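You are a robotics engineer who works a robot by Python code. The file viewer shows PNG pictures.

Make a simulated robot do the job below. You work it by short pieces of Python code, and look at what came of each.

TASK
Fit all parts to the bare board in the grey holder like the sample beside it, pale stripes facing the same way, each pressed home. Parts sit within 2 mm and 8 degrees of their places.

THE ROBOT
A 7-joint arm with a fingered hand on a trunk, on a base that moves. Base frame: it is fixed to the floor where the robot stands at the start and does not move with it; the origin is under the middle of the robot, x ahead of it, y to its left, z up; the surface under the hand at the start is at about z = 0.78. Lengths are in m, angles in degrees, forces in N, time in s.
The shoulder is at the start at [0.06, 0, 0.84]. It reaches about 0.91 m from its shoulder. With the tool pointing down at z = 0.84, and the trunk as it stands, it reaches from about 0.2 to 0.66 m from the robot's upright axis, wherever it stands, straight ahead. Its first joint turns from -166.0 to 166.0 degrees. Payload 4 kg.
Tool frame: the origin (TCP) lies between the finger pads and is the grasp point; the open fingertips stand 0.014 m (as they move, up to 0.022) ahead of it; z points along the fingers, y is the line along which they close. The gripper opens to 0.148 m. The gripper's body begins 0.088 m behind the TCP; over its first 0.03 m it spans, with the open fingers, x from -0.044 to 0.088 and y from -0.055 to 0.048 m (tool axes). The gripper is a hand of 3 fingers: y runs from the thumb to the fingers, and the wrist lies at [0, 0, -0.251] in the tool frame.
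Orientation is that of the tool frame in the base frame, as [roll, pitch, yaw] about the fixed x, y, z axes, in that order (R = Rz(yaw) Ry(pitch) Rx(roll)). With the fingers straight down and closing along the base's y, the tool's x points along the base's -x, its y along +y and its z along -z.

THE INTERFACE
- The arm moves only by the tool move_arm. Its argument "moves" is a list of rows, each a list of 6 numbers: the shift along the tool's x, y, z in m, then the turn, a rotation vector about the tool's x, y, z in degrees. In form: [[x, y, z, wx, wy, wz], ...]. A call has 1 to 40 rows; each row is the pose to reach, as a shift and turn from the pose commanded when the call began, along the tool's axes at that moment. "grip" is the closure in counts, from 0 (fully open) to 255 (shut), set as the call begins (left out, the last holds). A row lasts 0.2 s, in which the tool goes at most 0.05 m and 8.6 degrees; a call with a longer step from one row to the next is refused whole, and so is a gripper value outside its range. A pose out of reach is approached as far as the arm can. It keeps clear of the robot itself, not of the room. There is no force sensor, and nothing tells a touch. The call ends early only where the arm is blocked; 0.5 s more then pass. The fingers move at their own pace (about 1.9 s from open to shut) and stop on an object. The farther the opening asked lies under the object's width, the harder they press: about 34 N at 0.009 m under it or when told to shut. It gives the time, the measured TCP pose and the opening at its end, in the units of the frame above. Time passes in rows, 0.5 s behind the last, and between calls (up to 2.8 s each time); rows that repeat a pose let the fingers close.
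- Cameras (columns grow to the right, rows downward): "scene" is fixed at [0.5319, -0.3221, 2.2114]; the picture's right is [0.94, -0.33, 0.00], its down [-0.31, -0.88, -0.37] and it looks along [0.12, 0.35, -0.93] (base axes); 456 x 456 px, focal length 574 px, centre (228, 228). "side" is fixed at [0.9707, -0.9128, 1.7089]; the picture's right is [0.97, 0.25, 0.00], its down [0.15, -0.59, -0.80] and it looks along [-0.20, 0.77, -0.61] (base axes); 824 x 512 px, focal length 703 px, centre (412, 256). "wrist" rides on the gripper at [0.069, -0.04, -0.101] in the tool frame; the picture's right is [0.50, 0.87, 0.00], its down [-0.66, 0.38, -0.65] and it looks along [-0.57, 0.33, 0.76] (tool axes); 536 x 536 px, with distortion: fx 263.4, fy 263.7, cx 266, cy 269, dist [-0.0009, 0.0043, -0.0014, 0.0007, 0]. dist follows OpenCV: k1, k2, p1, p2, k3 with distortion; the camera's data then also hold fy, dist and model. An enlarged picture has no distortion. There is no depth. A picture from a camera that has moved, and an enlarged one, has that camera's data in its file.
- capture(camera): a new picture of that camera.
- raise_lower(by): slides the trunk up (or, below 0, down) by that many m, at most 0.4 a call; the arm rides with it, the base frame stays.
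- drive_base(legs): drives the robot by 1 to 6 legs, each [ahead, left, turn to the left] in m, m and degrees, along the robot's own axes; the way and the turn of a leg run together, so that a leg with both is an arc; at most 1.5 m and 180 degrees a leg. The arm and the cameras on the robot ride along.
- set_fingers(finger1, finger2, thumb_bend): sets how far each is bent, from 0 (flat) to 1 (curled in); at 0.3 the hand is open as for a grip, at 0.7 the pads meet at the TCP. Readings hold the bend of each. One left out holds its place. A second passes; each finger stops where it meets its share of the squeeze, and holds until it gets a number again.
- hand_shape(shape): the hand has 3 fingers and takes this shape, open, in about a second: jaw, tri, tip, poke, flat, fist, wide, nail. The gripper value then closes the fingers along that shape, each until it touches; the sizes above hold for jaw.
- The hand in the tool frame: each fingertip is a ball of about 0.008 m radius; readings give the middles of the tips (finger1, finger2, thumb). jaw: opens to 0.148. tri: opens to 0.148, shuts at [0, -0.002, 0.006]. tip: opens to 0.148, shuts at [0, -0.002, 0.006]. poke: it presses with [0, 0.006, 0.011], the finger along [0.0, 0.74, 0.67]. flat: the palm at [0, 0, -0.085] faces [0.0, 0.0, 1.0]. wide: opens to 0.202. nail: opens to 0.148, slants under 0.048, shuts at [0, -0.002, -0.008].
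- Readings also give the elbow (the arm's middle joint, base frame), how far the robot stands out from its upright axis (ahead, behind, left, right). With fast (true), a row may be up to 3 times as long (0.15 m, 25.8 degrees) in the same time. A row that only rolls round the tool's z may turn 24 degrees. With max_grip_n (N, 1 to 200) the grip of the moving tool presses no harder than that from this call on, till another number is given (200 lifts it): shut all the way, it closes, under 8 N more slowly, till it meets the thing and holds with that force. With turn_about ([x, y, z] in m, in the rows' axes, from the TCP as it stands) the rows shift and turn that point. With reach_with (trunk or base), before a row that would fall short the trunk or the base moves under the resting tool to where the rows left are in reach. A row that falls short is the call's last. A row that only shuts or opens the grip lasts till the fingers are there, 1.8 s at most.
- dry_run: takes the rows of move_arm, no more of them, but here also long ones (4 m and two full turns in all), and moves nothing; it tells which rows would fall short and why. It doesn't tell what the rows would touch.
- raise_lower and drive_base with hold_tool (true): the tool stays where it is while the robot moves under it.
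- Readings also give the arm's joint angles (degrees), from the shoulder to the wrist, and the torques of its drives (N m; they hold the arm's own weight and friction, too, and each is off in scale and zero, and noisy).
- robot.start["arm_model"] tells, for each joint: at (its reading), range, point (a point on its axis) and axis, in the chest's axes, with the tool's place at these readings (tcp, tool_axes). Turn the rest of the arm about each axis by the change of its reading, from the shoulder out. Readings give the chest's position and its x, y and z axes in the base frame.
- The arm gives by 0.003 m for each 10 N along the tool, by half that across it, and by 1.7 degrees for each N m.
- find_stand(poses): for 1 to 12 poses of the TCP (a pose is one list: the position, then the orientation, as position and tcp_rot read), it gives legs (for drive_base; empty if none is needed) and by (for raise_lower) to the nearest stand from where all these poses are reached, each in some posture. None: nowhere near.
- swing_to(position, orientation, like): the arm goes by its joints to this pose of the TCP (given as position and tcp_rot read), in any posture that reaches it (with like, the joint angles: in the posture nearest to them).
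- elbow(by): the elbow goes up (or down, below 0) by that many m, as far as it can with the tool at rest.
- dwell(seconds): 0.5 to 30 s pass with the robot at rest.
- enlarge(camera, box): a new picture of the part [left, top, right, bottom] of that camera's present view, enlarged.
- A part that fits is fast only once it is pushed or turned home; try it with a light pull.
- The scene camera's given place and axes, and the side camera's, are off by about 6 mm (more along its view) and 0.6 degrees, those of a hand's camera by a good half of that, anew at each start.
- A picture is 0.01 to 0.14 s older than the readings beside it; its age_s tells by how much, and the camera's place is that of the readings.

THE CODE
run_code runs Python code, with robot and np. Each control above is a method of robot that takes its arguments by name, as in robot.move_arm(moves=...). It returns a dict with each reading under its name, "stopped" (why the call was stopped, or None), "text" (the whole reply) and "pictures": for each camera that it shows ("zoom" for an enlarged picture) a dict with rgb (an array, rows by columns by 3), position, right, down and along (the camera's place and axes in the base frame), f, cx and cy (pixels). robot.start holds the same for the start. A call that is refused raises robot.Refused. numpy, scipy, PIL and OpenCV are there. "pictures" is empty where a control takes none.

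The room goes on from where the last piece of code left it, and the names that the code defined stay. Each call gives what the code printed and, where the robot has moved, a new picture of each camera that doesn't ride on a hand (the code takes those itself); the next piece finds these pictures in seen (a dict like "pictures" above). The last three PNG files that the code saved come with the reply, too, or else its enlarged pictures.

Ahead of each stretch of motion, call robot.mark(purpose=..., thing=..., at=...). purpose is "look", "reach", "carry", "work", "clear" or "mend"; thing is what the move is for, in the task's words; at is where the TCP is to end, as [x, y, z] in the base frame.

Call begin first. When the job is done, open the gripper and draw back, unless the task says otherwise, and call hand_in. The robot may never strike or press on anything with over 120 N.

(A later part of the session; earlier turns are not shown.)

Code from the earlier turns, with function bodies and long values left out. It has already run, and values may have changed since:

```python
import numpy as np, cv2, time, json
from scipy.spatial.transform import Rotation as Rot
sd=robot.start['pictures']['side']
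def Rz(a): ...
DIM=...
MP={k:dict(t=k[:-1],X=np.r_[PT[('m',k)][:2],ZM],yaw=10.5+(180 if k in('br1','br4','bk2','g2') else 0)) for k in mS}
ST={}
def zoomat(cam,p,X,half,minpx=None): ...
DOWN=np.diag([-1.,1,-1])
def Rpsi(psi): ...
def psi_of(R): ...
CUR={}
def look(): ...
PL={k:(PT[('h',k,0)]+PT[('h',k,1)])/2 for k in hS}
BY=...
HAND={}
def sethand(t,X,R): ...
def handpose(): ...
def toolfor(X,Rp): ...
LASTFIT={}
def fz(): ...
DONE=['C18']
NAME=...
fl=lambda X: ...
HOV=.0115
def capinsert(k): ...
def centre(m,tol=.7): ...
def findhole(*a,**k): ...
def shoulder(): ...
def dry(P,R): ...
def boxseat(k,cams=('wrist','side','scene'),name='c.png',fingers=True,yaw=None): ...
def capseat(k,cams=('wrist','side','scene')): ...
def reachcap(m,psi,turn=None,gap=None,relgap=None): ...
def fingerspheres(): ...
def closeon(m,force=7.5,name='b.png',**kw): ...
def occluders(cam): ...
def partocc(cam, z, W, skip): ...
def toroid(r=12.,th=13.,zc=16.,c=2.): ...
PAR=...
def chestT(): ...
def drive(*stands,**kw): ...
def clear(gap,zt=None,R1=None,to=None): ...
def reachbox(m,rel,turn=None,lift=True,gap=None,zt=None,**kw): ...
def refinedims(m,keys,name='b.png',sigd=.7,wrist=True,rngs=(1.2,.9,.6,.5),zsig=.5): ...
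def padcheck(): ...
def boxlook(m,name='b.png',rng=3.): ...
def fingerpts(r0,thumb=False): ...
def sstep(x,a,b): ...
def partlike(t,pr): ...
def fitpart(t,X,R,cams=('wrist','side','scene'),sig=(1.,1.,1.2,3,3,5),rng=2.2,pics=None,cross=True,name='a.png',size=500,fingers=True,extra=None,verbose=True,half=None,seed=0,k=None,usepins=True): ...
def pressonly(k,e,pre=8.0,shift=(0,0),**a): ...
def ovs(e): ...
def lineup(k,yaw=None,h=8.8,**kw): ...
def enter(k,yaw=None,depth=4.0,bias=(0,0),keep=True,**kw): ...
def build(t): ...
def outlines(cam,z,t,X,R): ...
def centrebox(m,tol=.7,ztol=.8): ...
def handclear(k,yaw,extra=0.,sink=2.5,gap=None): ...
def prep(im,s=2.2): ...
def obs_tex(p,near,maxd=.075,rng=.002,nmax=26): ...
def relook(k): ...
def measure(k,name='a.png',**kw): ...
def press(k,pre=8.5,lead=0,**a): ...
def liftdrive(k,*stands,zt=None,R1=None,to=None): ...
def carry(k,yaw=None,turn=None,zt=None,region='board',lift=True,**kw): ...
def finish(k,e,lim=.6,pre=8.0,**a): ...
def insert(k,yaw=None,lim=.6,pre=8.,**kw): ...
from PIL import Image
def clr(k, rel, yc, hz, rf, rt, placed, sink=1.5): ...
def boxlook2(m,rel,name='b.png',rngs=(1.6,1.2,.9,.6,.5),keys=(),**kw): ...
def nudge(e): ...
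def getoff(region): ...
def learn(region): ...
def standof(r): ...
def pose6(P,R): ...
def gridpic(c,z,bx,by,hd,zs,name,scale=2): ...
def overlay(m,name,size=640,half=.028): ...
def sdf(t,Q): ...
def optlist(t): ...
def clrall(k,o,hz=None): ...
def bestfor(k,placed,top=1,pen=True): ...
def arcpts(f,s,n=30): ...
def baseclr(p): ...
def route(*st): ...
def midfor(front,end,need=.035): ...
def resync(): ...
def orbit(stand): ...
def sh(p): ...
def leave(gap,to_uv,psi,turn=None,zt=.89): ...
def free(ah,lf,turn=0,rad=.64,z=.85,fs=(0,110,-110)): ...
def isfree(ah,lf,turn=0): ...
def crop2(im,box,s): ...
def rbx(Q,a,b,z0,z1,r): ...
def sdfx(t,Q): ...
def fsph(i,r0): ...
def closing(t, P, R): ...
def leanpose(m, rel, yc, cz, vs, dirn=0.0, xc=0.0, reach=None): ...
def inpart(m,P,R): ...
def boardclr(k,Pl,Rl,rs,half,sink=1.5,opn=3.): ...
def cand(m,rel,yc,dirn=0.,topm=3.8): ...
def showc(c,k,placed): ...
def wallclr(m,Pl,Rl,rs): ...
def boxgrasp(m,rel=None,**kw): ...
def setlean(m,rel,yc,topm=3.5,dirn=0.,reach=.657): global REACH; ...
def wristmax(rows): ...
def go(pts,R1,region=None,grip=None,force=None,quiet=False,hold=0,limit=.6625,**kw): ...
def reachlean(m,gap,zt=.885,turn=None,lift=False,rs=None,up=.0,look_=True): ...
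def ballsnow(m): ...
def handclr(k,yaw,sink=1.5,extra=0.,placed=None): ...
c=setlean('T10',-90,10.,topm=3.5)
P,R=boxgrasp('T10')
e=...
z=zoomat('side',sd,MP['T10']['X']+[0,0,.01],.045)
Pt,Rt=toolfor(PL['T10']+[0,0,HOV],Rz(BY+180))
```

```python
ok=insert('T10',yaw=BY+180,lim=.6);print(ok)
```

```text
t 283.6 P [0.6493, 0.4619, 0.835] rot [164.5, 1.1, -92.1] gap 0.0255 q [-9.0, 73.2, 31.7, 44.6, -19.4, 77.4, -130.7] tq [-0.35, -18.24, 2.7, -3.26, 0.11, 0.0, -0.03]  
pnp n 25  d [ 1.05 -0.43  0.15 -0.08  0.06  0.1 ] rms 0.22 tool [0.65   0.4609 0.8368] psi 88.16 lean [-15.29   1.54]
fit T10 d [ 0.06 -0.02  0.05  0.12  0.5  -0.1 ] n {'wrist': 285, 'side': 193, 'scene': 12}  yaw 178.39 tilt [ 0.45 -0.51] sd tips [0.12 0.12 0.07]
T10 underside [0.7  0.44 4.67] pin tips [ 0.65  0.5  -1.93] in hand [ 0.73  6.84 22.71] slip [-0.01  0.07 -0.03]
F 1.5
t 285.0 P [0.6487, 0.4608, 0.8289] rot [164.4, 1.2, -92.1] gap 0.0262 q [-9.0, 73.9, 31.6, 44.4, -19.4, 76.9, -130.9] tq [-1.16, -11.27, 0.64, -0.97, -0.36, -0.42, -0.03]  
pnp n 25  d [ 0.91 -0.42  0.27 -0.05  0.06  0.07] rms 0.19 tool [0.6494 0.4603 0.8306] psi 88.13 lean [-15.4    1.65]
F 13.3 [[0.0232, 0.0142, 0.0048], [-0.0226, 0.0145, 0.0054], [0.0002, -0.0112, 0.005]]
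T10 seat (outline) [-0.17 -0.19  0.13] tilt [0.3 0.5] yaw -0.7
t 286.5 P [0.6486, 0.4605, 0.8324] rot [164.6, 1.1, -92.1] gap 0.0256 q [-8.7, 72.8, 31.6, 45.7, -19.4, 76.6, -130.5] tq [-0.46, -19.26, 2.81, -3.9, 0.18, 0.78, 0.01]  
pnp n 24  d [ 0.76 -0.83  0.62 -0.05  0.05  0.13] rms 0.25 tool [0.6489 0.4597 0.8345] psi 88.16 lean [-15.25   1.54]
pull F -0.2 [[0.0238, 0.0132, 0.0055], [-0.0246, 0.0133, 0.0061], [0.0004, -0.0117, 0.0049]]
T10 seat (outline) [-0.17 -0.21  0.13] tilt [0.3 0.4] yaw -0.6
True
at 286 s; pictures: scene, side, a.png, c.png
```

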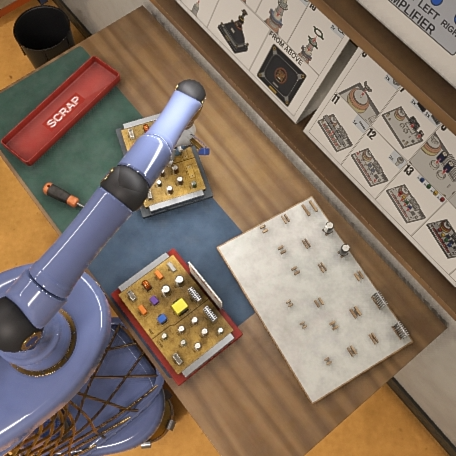

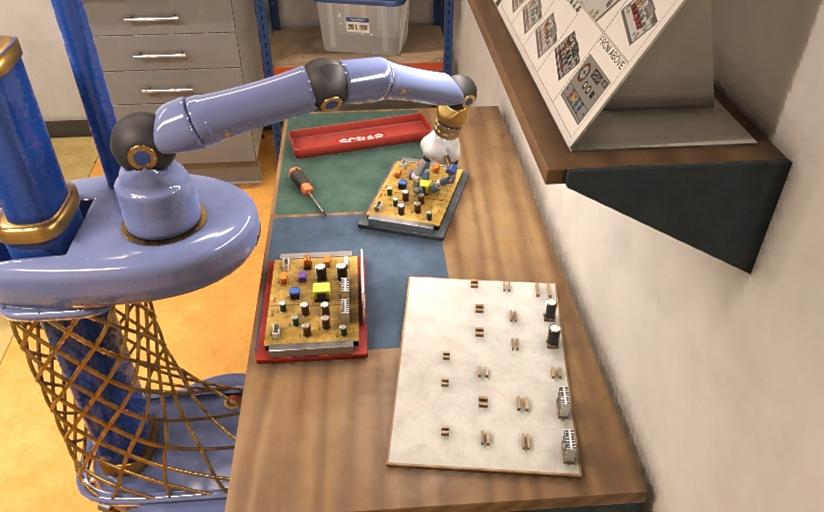

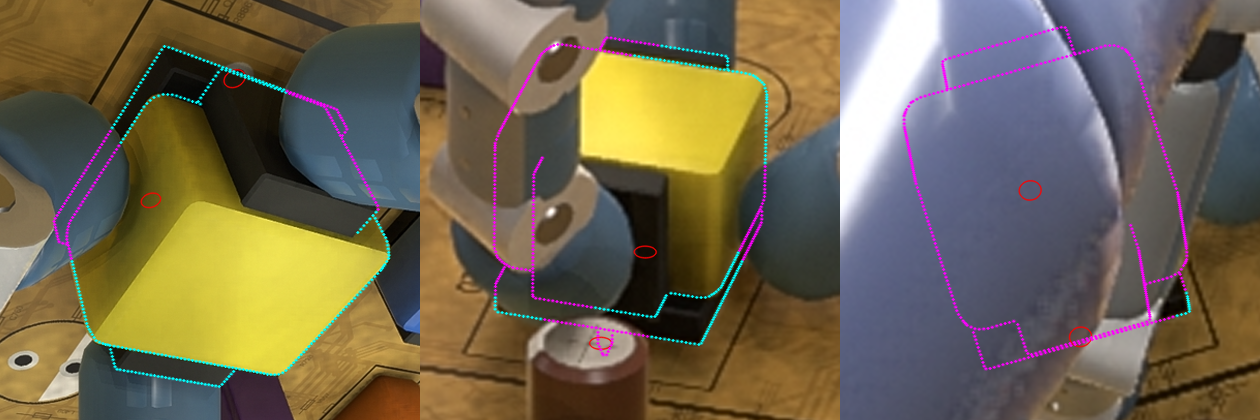

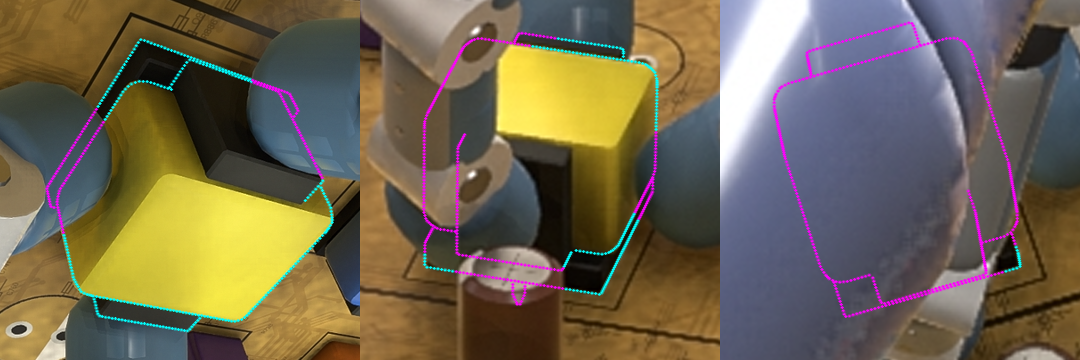

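```python
clear(.048,zt=.88)
robot.mark(purpose='reach',thing=NAME['HS'],at=fl(MP['HSb']['X']+[0,0,.028]))
r=drive((0.166,-0.303,0.))
c=setlean('HSb',0,6.,topm=3.5,dirn=-6.);showc(c,'HS12',DONE);print('wall',wallclr('HSb',c['Pl'],c['Rl'],[20]*3))
reachlean('HSb',33,zt=.88)
e=boxlook('HSb',name='a.png');learn('mat');ballsnow('HSb')
boxseat('T10',('side','scene'))
```

```text
base [ 0.1661 -0.3016 -0.0469] t 294.6  reading-CMD [-1.  -2.2 -1.5]
HSb rel 0 yc 6.0 dir -6 lean 14.1 cz 22.3 r [16.  16.4 19.6] balls [[-14, 2, 20], [14, 2, 26], [0, -26, 24]]
      half 0 low 10.1 {'C13': -8.3, 'C19': 0.5}
      half 180 low 10.1 {'HS9?': -1.3}
wall 79.57619747033064
t 299.0 P [1.027, -0.1977, 0.8231] rot [-178.4, 13.8, -169.6] gap 0.0337 q [21.1, 78.3, 11.8, 30.0, -12.1, 58.4, -96.2] tq [-0.11, -19.96, 0.94, -4.26, -0.01, -0.4, -0.06]  
camera shift [2.07 0.33 0.46] error mm [-0.29 -1.33 -0.52]
offset mat [-1.3 -3.9  0.2] [-0.05  0.33 -0.34]
  beyond the reading [-0.3 -1.8  1.7]
would touch at [(15.4, [-13.6, 0.5, 19.3]), (17.0, [13.6, 1.2, 25.9]), (18.4, [-0.9, -25.6, 23.1])]
T10 seat (outline) [-0.16 -0.15  0.05] tilt [0.2 0.5] yaw -0.5
at 299 s; pictures: scene, side, a.png, c.png
```

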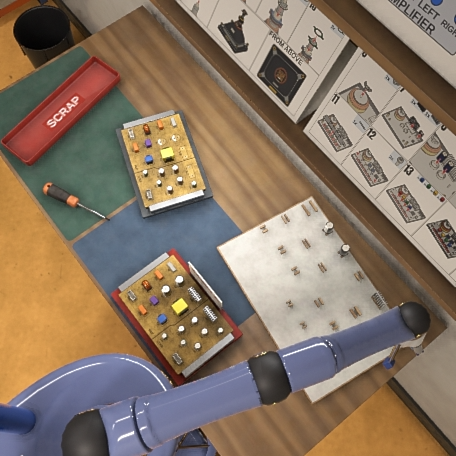

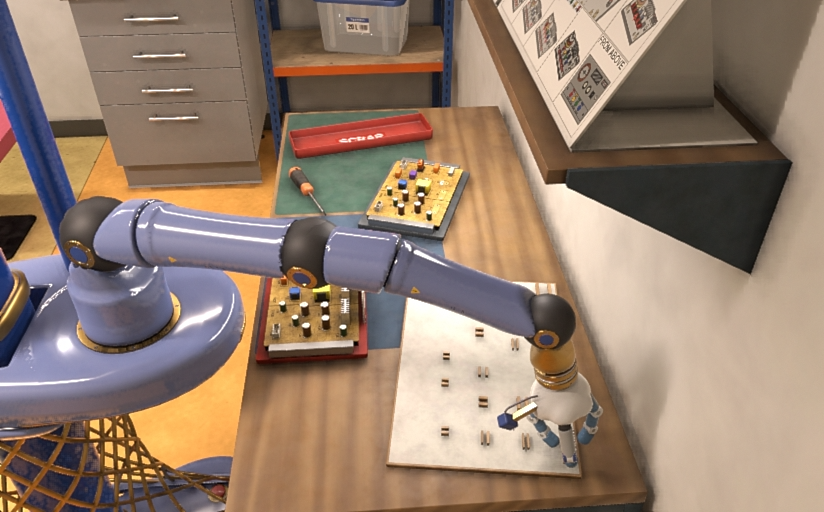

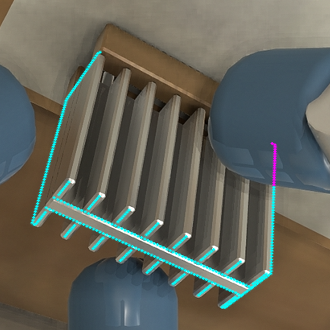

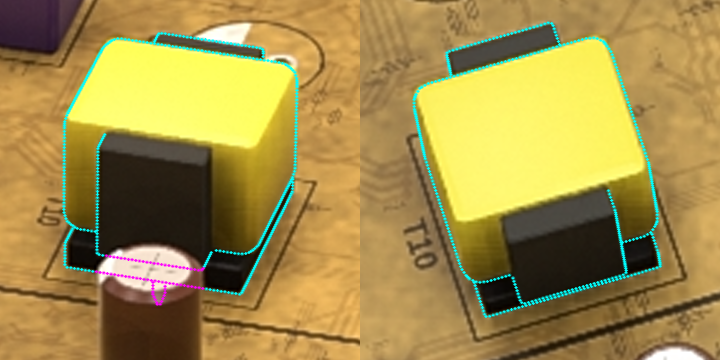

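```python
X,R=closeon('HSb',cams=('wrist','side'),name='a.png')
print(handclr('HS12',BY+180),handclr('HS12',BY+180,sink=0))
z=zoomat('side',sd,MP['HSb']['X']+[0,0,.015],.045);Image.fromarray(z['rgb']).save('c.png')
z=zoomat('wrist',CUR['p'],MP['HSb']['X']+[0,0,.015],.04);Image.fromarray(z['rgb']).save('b.png')
```

```text
t 300.3 P [1.027, -0.1975, 0.8231] rot [-178.4, 13.8, -169.6] gap 0.0159 q [21.1, 78.3, 11.8, 30.0, -12.1, 58.4, -96.2] tq [-0.66, -19.42, 0.53, -4.4, -0.07, -0.38, 0.03]  
[[0.0121, 0.0084, 0.0065], [-0.0128, 0.0065, 0.0064], [0.0001, -0.0159, 0.006]]
fit HS d [-0.47  1.32  0.61  0.92 -6.92 -0.54] n {'wrist': 313, 'side': 0}  yaw 9.98 tilt [-6.91 -0.88] sd tips [0.34 0.17 0.17]
in hand [ 2.82  9.07 26.23]
{('C14', 1): 5.8, ('C13', 1): 5.6, 'board': 8.9} {('C14', 1): 6.3, ('C13', 1): 5.9, 'board': 10.4}
at 300 s; pictures: scene, side, a.png, c.png, b.png
```

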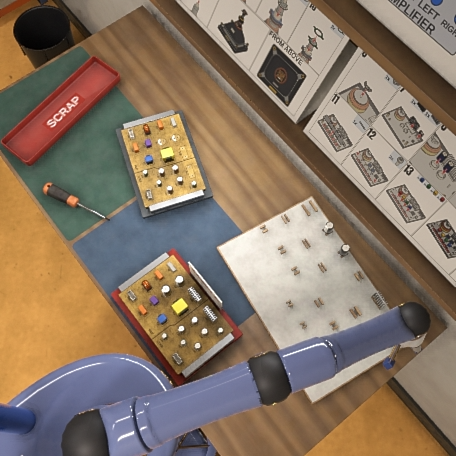

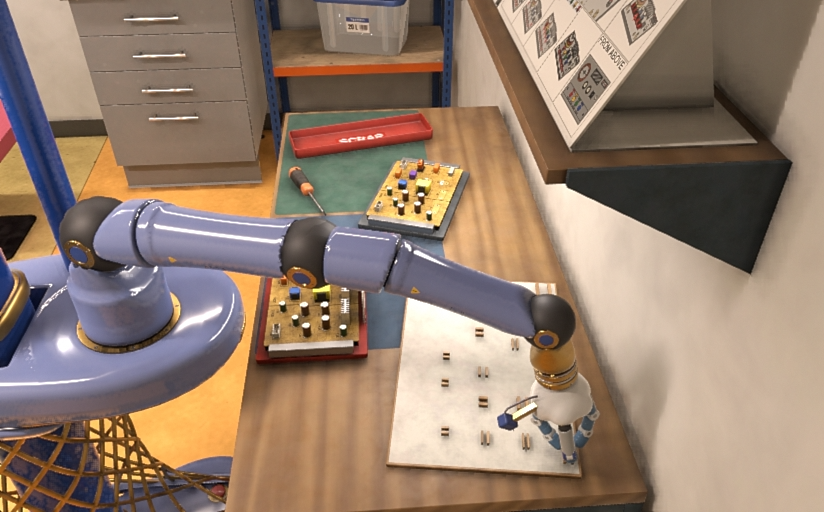

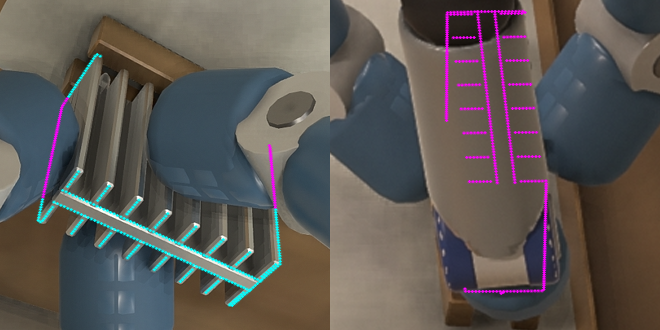

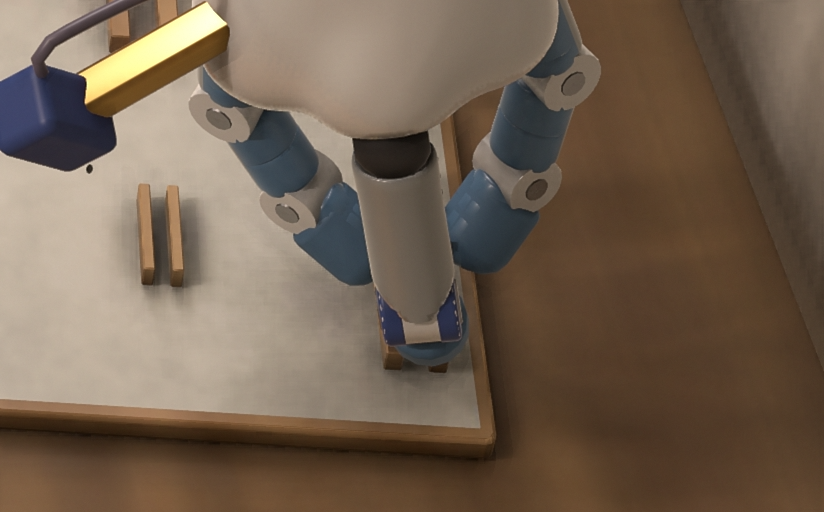

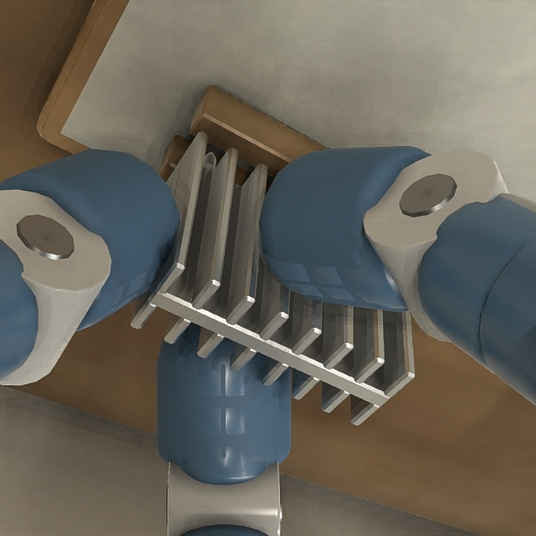

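```python
for it in range(2):
    X,R=fitpart('HS',X,R,cams=('wrist',),sig=(1.2,1.2,.8,3,5,3),usepins=True,name='a.png',size=800,seed=it);print(((X-MP['HSb']['X'])*1000).round(2),LASTFIT['score'])
sethand('HS',X,R);print(HAND['X']*1000,Rot.from_matrix(HAND['R']@DOWN.T).as_rotvec(degrees=True))
```

```text
fit HS d [ 0.01 -0.03  0.08  0.06 -0.24 -0.02] n {'wrist': 314}  yaw 9.96 tilt [-7.15 -0.94] sd tips [0.34 0.18 0.19]
[1.41 1.54 1.5 ] 185.32173660488763
fit HS d [ 0.01  0.01 -0.01  0.04 -0.06  0.02] n {'wrist': 315}  yaw 9.97 tilt [-7.21 -0.98] sd tips [0.34 0.18 0.19]
[1.43 1.56 1.5 ] 184.95975377764705
[ 2.7034  9.0536 26.1735] [-1.1052  6.5424  0.3108]
at 300 s; pictures: a.png
```

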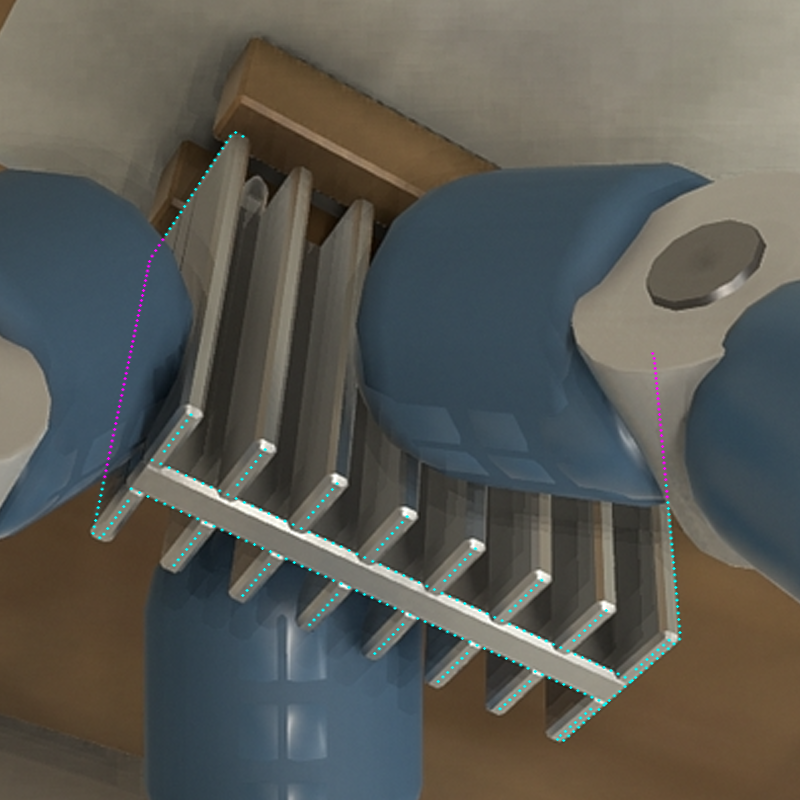

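```python
liftdrive('HS12',(0.166,-0.105,0.),zt=.89)
Pt,Rt=toolfor(PL['HS12']+[0,0,HOV],Rz(BY+180));print(psi_of(Rt),np.linalg.norm(Pt-Rt[:,2]*.251-shoulder()))
# check the part in the hand before it goes down
look();X,R=fitpart('HS',*handpose(),cams=('wrist',),sig=(1,1,.8,2,4,2),name='b.png',size=420);old=HAND['R'].copy();sethand('HS',X,R);print(HAND['X']*1000,Rot.from_matrix(HAND['R']@DOWN.T).as_rotvec(degrees=True))
X,R=carry('HS12',yaw=BY+180,turn=-191,lift=False,zt=.89)
print(handclr('HS12',BY+180),handclr('HS12',BY+180,sink=0))
```

```text
base [ 0.167  -0.1057  0.0256] t 303.5  reading-CMD [-4.6 -3.6 -1.7]
179.50629459836378 0.6291468602185343
fit HS d [-0.01  0.4  -0.06  0.03 -0.44  0.29] n {'wrist': 310}  yaw 10.34 tilt [-7.73 -1.05] sd tips [0.33 0.19 0.19]
[ 2.5378  9.448  26.2457] [-1.1122  6.0943  0.0222]
t 310.4 P [0.6868, 0.4103, 0.8493] rot [-178.9, 6.4, -0.8] gap 0.0151 q [-30.5, 67.8, -17.6, 47.2, 22.7, 71.5, 124.7] tq [-0.32, -18.55, -1.59, -4.31, 0.02, 0.09, 0.03]  
pnp n 11  d [ 0.41 -0.65  0.3  -0.02  0.    0.05] rms 0.25 tool [0.6873 0.4087 0.8516] psi 179.23 lean [-6.37  1.17]
fit HS d [-0.16 -0.87 -0.46  1.24 -0.14 -0.21] n {'wrist': 315, 'side': 368, 'scene': 311}  yaw 179.01 tilt [ 0.16 -1.21] sd tips [0.07 0.07 0.03]
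HS12 underside [ 4.83  1.23 12.63] pin tips [4.81 1.37 6.03] in hand [ 2.47 10.   26.7 ] slip [-0.06  0.56  0.45]
offset board [ 0.2 -2.3  1.8] [-0.03  0.5   0.  ]
  beyond the reading [4.8 1.3 3.5]
{('C14', 1): 6.4, ('C13', 1): 4.4, 'board': 9.5} {('C14', 1): 7.0, ('C13', 1): 4.7, 'board': 11.0}
at 310 s; pictures: scene, side, b.png, a.png
```

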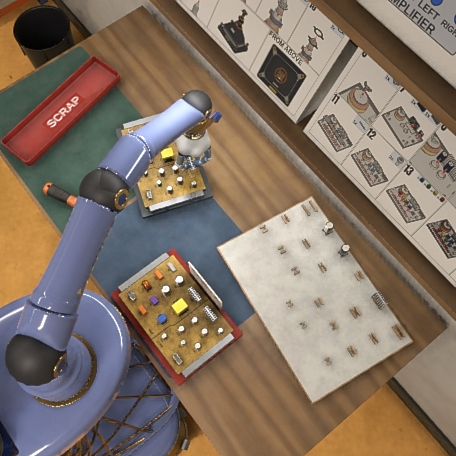

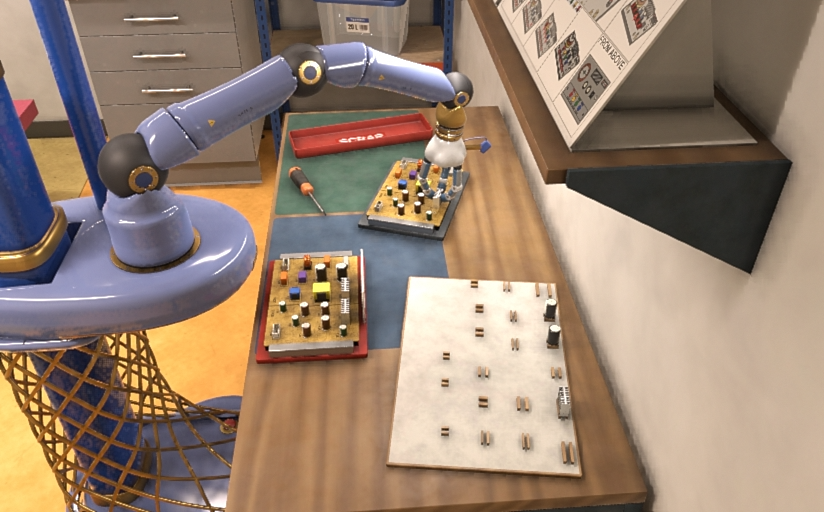

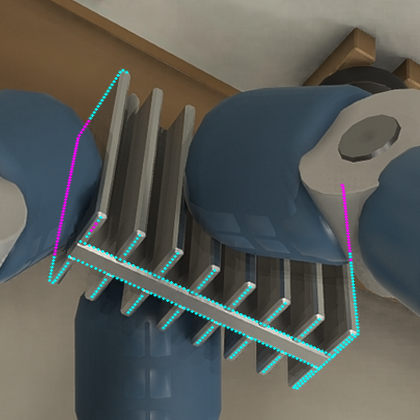

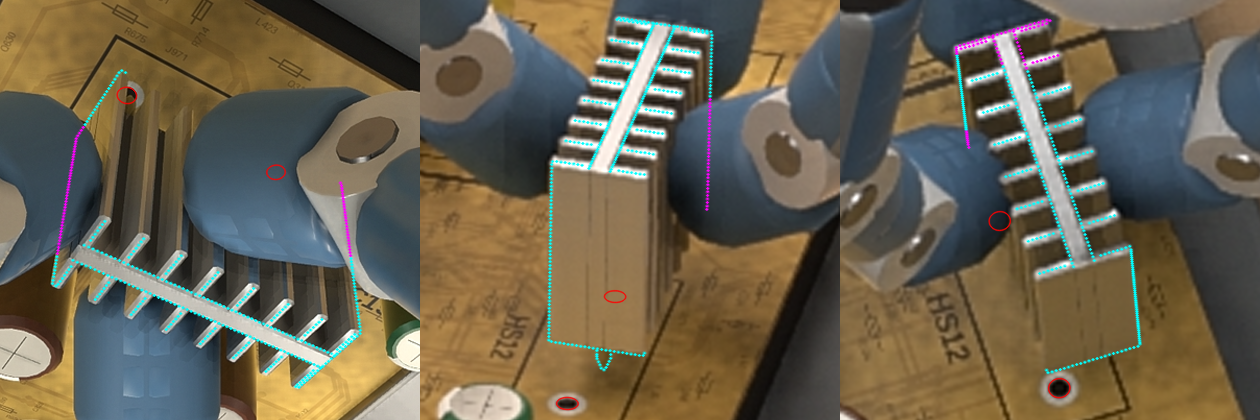

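```python
ok=insert('HS12',yaw=BY+180,lim=.5);print(ok)
```

```text
t 311.2 P [0.6821, 0.408, 0.8453] rot [179.9, 5.8, -0.9] gap 0.0151 q [-31.7, 67.4, -18.2, 48.8, 22.0, 70.7, 125.4] tq [-0.5, -18.67, -1.76, -4.05, 0.03, 0.05, 0.02]  
pnp n 13  d [ 1.36 -0.3   0.44 -0.06 -0.03  0.02] rms 0.29 tool [0.6828 0.4075 0.8475] psi 179.15 lean [-5.78 -0.12]
fit HS d [-0.07 -0.02 -0.04  0.    0.31  0.11] n {'wrist': 315, 'side': 367, 'scene': 320}  yaw 179.12 tilt [-0.13  0.08] sd tips [0.07 0.07 0.03]
HS12 underside [ 0.52 -0.58  8.71] pin tips [ 0.53 -0.59  2.11] in hand [ 2.32 10.03 26.75] slip [-0.15  0.02  0.06]
t 312.5 P [0.6804, 0.4087, 0.8402] rot [179.8, 5.8, -0.9] gap 0.0151 q [-31.8, 68.1, -18.1, 48.6, 22.1, 70.3, 125.5] tq [-0.17, -18.69, -1.45, -4.26, 0.06, -0.03, -0.03]  
pnp n 11  d [ 1.43 -0.38  0.62  0.01 -0.02  0.06] rms 0.25 tool [0.6818 0.4084 0.8425] psi 179.15 lean [-5.77 -0.11]
fit HS d [-0.02  0.02  0.05  0.13  0.2  -0.14] n {'wrist': 315, 'side': 348, 'scene': 319}  yaw 178.97 tilt [ 0.06 -0.05] sd tips [0.08 0.07 0.03]
HS12 underside [-0.52  0.34  3.69] pin tips [-0.53  0.35 -2.91] in hand [ 2.24  9.98 26.71] slip [-0.08 -0.05 -0.05]
F -0.2
t 313.8 P [0.6808, 0.4094, 0.8342] rot [-180.0, 5.6, -0.9] gap 0.0171 q [-31.7, 68.5, -18.0, 48.8, 22.2, 69.5, 125.3] tq [-0.96, -11.26, -0.65, -1.05, -0.07, 0.33, -0.02]  
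pnp n 10  d [ 0.69 -0.6   0.27 -0.01 -0.01  0.05] rms 0.22 tool [0.6823 0.408  0.8367] psi 179.13 lean [-5.6   0.05]
F 11.9 [[0.0116, 0.0077, 0.0054], [-0.0132, 0.0085, 0.0052], [0.0006, -0.0152, 0.0046]]
HS12 seat (outline) [-0.09  0.11 -0.08] tilt [ 0.4 -0.3] yaw -0.3
t 315.3 P [0.6815, 0.4081, 0.8405] rot [179.9, 5.8, -0.8] gap 0.016 q [-31.7, 67.9, -18.1, 48.9, 22.0, 70.2, 125.4] tq [-0.38, -19.73, -1.88, -4.55, -0.04, 0.25, -0.02]  
pnp n 10  d [ 0.98 -0.09 -0.42 -0.03 -0.04 -0.02] rms 0.22 tool [0.6823 0.4077 0.8419] psi 179.15 lean [-5.78 -0.08]
pull F -1.9 [[0.0144, 0.0083, 0.0055], [-0.0141, 0.0083, 0.006], [-0.0003, -0.0161, 0.0067]]
HS12 seat (outline) [-0.07  0.06 -0.06] tilt [ 0.4 -0.3] yaw -0.2
True
at 315 s; pictures: scene, side, a.png, c.png
```

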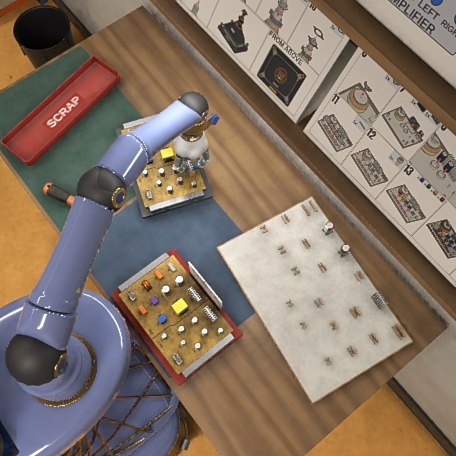

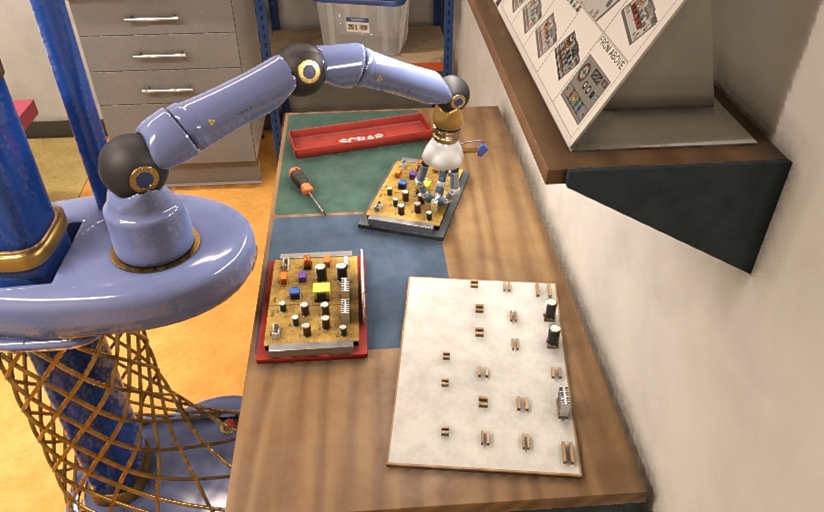

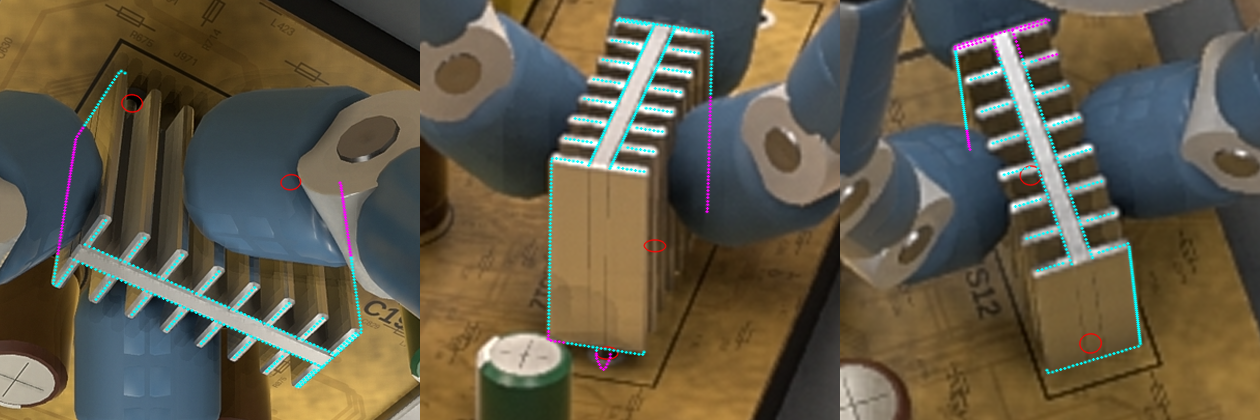

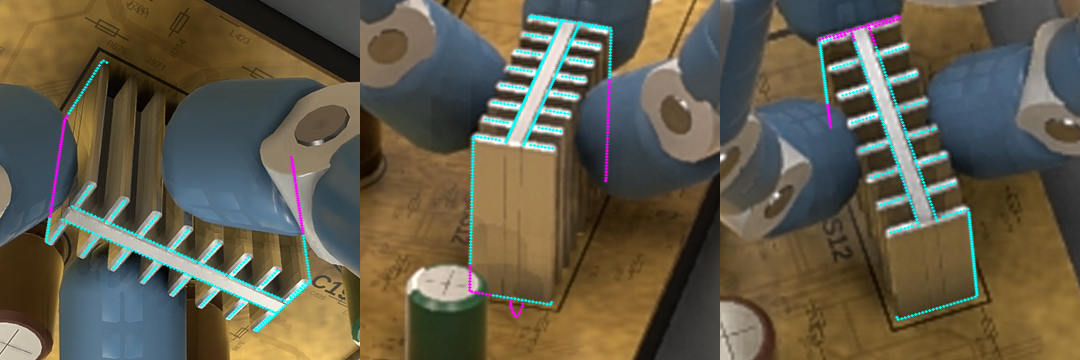

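```python
clear(.025,zt=.882)
robot.mark(purpose='reach',thing=NAME['HS'],at=fl(MP['HSa']['X']+[0,0,.028]))
r=drive((0.166,-0.298,0.))
c=setlean('HSa',-90,-5.2,topm=3.5,dirn=0.);showc(c,'HS9',DONE);print('wall',wallclr('HSa',c['Pl'],c['Rl'],[22]*3))
reachlean('HSa',39,zt=.882,turn=101)
e=boxlook('HSa',name='a.png');learn('mat');ballsnow('HSa')
boxseat('HS12',('side','scene'))
```

```text
base [ 0.1666 -0.2982  0.1543] t 318.3  reading-CMD [-1.1 -2.8 -1.5]
HSa rel -90 yc -5.2 dir 0 lean 13.3 cz 22.4 r [18.4 18.4 19.1] balls [[14, 16, 26], [14, -16, 26], [-14, 0, 20]]
      half 0 low 10.2 {'T10': -5.6}
      half 180 low 10.2 {'C6?': 5.0, 'T10': 5.7}
wall 74.91661674603057
t 322.5 P [1.0165, -0.1034, 0.8255] rot [166.9, 0.0, 100.2] gap 0.0376 q [10.7, 77.6, -0.5, 30.6, 0.9, 58.6, -2.3] tq [-0.78, -19.88, -0.29, -4.13, -0.01, -0.37, 0.04]  
camera shift [ 0.81 -1.13  0.81] error mm [-0.6  -2.38  0.82]
offset mat [-1.7 -5.6  1.5] [-0.17  0.22 -0.48]
  beyond the reading [-0.6 -2.8  3. ]
would touch at [(20.3, [13.9, 15.3, 27.4]), (20.1, [13.5, -19.7, 27.4]), (18.1, [-13.7, -2.2, 21.0])]
HS12 seat (outline) [-0.27  0.24 -0.38] tilt [0.4 0. ] yaw 0.3
at 323 s; pictures: scene, side, a.png, c.png
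```

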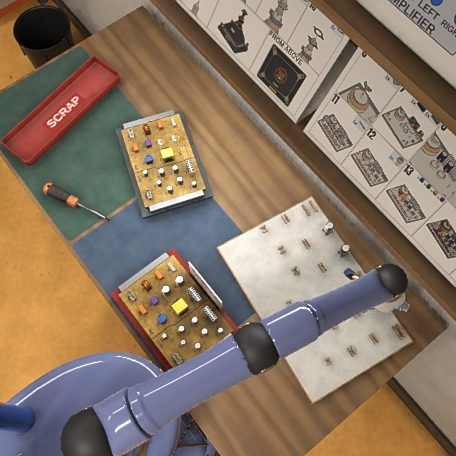

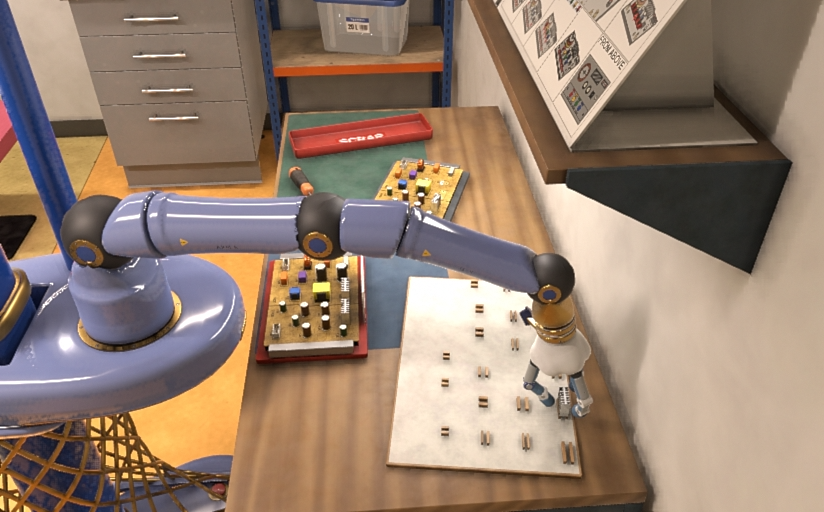

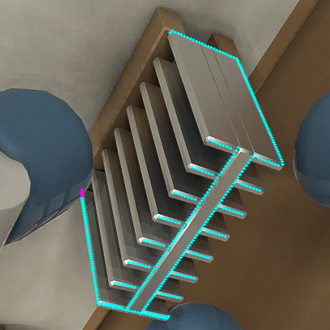

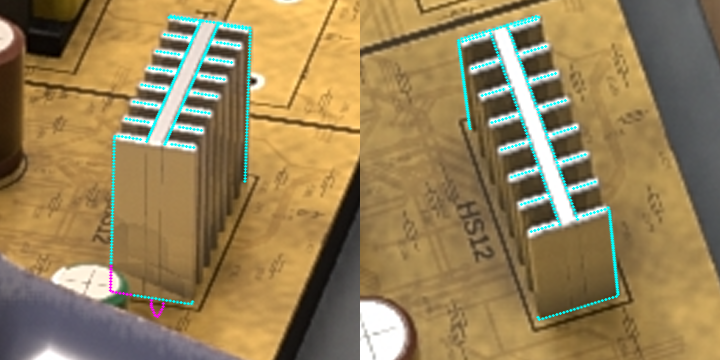

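```python
e=e+[0,0,.4];nudge(e);e=boxlook('HSa',name='b.png',rng=2.2);ballsnow('HSa')
if abs((Rz(-10.5)@e)[1])<1.1 and abs((Rz(-10.5)@e)[0])<1.3 and e[2]<.9:
    X,R=closeon('HSa',cams=('wrist','side'),name='a.png')
    X,R=fitpart('HS',X,R,cams=('wrist','side'),sig=(1.2,1.2,.8,3,5,3),name='a.png',size=600);sethand('HS',X,R);print(HAND['X']*1000,Rot.from_matrix(HAND['R']@Rpsi(-90)).as_rotvec(degrees=True))
    print(handclr('HS9',BY+180),handclr('HS9',BY+180,sink=0))
```

```text
t 323.4 P [1.0164, -0.1019, 0.8238] rot [166.7, 0.2, 100.2] gap 0.0376 q [10.6, 78.2, -0.5, 29.5, 0.9, 58.9, -2.0] tq [-0.53, -19.61, -0.13, -4.18, 0.01, -0.34, -0.02]  
camera shift [ 0.59 -0.    1.57] error mm [ 0.24  0.1  -0.61]
would touch at [(17.7, [13.9, 15.3, 25.7]), (18.1, [13.9, -15.7, 25.8]), (19.4, [-13.7, 0.1, 19.2])]
t 324.7 P [1.0163, -0.1019, 0.824] rot [166.7, 0.2, 100.2] gap 0.0143 q [10.6, 78.2, -0.5, 29.5, 0.9, 59.0, -2.0] tq [-0.39, -19.21, -0.13, -4.1, 0.0, -0.22, 0.0]  
[[0.0101, 0.0059, 0.0075], [-0.0107, 0.0066, 0.0072], [-0.0003, -0.0215, 0.0059]]
fit HS d [-0.86 -0.09 -0.21  0.71 -6.03 -0.86] n {'wrist': 353, 'side': 354}  yaw 9.66 tilt [-6.03 -0.66] sd tips [0.09 0.08 0.04]
in hand [-0.02 -9.63 26.75]
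fit HS d [-0.01  0.01 -0.    0.01 -0.03  0.04] n {'wrist': 353, 'side': 360}  yaw 9.7 tilt [-6.05 -0.67] sd tips [0.09 0.08 0.04]
[-0.0071 -9.6303 26.7551] [ 7.2141 -0.2602  0.523 ]
{('T10', 0): 4.6, ('T10', 1): 4.1, 'board': 8.7} {('T10', 0): 4.6, ('T10', 1): 4.2, 'board': 10.2}
at 325 s; pictures: scene, side, b.png, a.png
```

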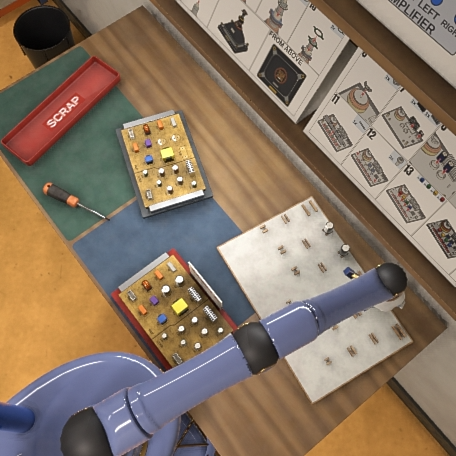

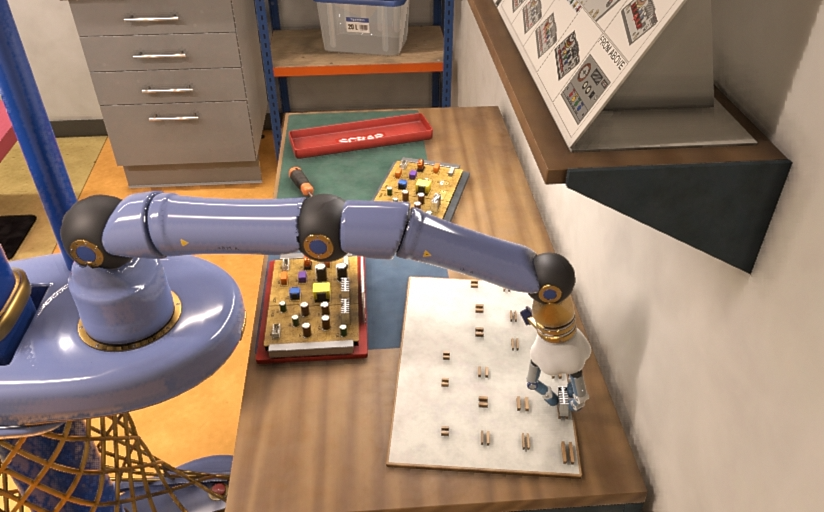

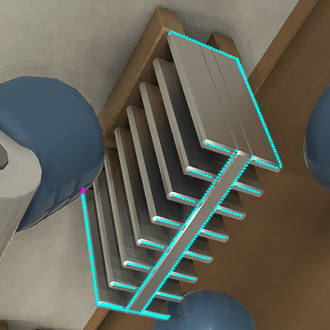

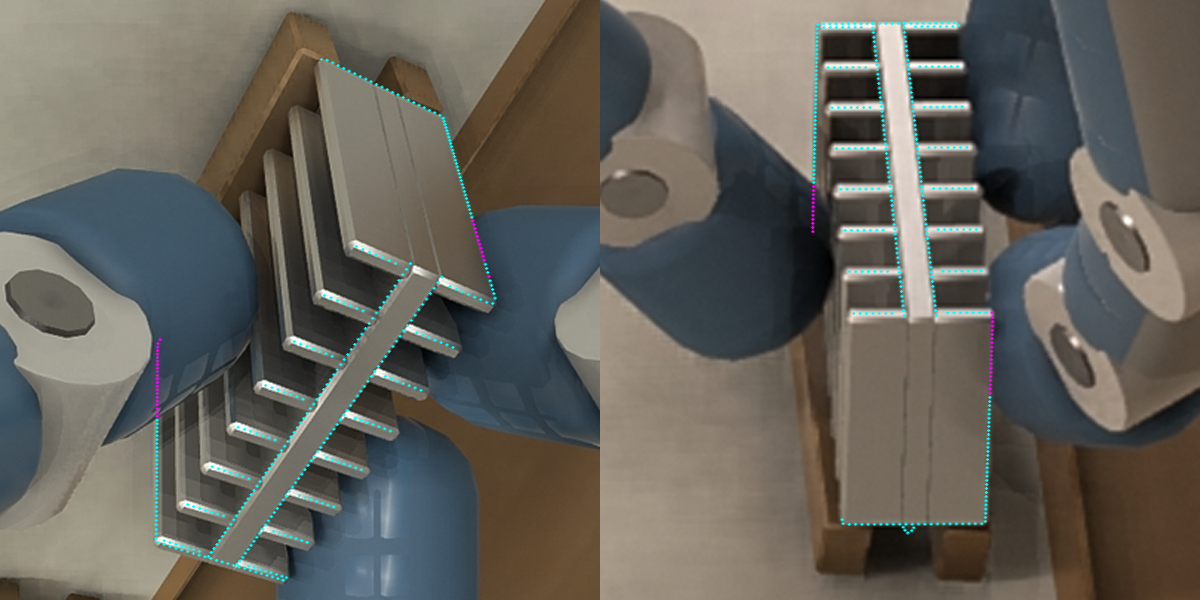

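```python
liftdrive('HS9',(0.166,0.005,0.),zt=.892)
look();X,R=fitpart('HS',*handpose(),cams=('wrist',),sig=(.8,.8,.6,2,3,2),name='b.png',size=420);sethand('HS',X,R);print(HAND['X']*1000,Rot.from_matrix(HAND['R']@Rpsi(-90)).as_rotvec(degrees=True))
Pt,Rt=toolfor(PL['HS9']+[0,0,HOV],Rz(BY+180));print(psi_of(Rt),np.linalg.norm(Pt-Rt[:,2]*.251-shoulder()))
X,R=carry('HS9',yaw=BY+180,turn=169,lift=False,zt=.892,rspan=(0,.8))
print(handclr('HS9',BY+180),handclr('HS9',BY+180,sink=0))
```

```text
base [ 0.1677  0.0126 -0.3911] t 328.3  reading-CMD [-2.2 -6.1 -2.2]
fit HS d [-0.56 -0.66  0.9   1.9  -9.45 -0.55] n {'wrist': 353}  yaw 8.41 tilt [-15.37  -2.33] sd tips [0.2  0.16 0.18]
[-0.5166 -7.5584 25.8367] [-2.418  -0.0172  1.1705]
90.3658551068318 0.5866191174920695
t 334.1 P [0.6757, 0.4617, 0.8474] rot [-177.3, -0.3, -90.4] gap 0.013 q [-7.3, 60.3, 26.6, 66.7, -29.7, 57.6, -123.6] tq [-0.25, -17.94, 2.32, -3.47, -0.12, -0.12, 0.03]  
pnp n 18  d [ 2.4  -1.82  0.25 -0.1   0.04  0.07] rms 0.38 tool [0.6778 0.4608 0.849 ] psi 89.74 lean [ 2.54 -0.38]
fit HS d [ 0.61  0.6   0.25 -0.   -0.14 -1.18] n {'wrist': 356, 'side': 347, 'scene': 207}  yaw 177.38 tilt [-0.25  0.33] sd tips [0.08 0.08 0.06]
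HS9 underside [ 4.46  1.73 11.71] pin tips [4.49 1.7  5.11] in hand [-1.12 -8.21 25.61] slip [-0.6  -0.65 -0.23]
offset board [ 1.3 -5.1 -0.3] [-0.33  0.23 -0.65]
  beyond the reading [3.5 0.9 1.8]
{('T10', 0): 3.3, ('T10', 1): 0.1, 'board': 9.4} {('T10', 0): 3.3, ('T10', 1): 0.2, 'board': 10.9}
at 334 s; pictures: scene, side, b.png, a.png
```

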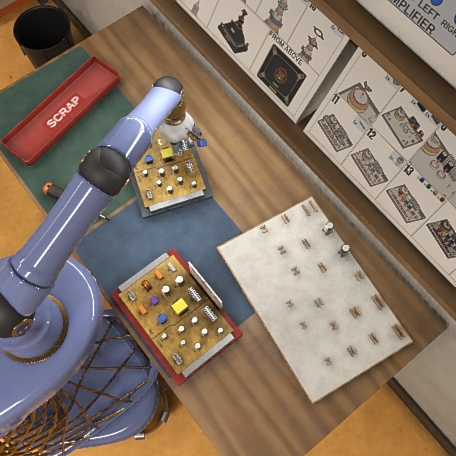

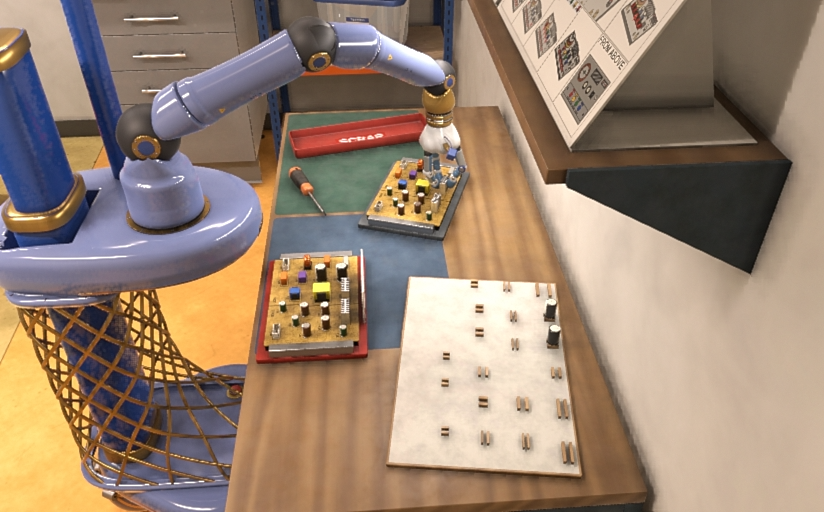

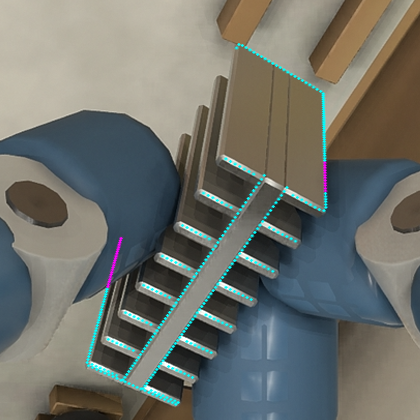

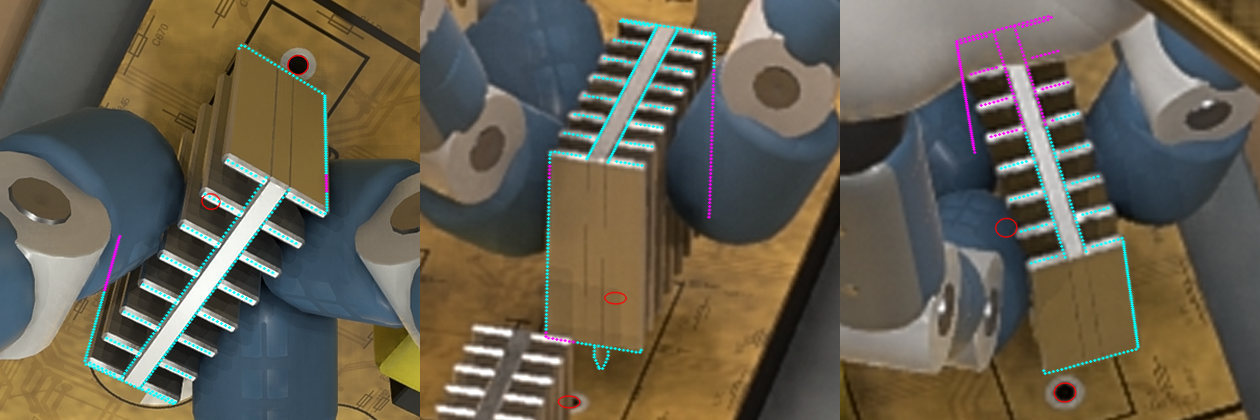

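```python
print(ST['fingertips'])
X,R=lineup('HS9',BY+180)
print(ST['fingertips'],handclr('HS9',BY+180),handclr('HS9',BY+180,sink=0),handclr('HS9',BY+180,sink=-4))
z=zoomat('side',sd,PL['HS9']+[-.015,0,.025],.04);Image.fromarray(z['rgb']).save('b.png')
```

```text
[[0.0057, 0.0042, 0.005], [-0.0069, 0.0039, 0.0048], [-0.0003, -0.021, 0.0053]]
t 335.0 P [0.6733, 0.4585, 0.8431] rot [-177.9, -0.1, -88.3] gap 0.013 q [-6.5, 59.9, 27.2, 68.4, -29.9, 56.8, -125.4] tq [-0.15, -17.65, 2.44, -3.18, -0.11, -0.14, 0.02]  
pnp n 12  d [ 1.41 -0.53  0.93 -0.07 -0.01  0.01] rms 0.26 tool [0.6736 0.4582 0.8461] psi 91.72 lean [ 2.06 -0.06]
fit HS d [ 0.01 -0.13  0.11 -0.3   0.09  0.  ] n {'wrist': 355, 'side': 330, 'scene': 197}  yaw 179.37 tilt [0.32 0.39] sd tips [0.09 0.08 0.06]
HS9 underside [ 0.05 -0.62  8.92] pin tips [ 0.01 -0.67  2.32] in hand [-0.91 -8.19 25.5 ] slip [ 0.2   0.02 -0.11]
[[0.0057, 0.0042, 0.005], [-0.0069, 0.0039, 0.0048], [-0.0003, -0.021, 0.0053]] {('T10', 0): 3.3, ('T10', 1): 0.1, 'board': 9.3} {('T10', 0): 3.3, ('T10', 1): 0.2, 'board': 10.8} {('T10', 0): 3.7, ('T10', 1): 1.2, 'board': 14.8}
at 335 s; pictures: scene, side, a.png, b.png
```

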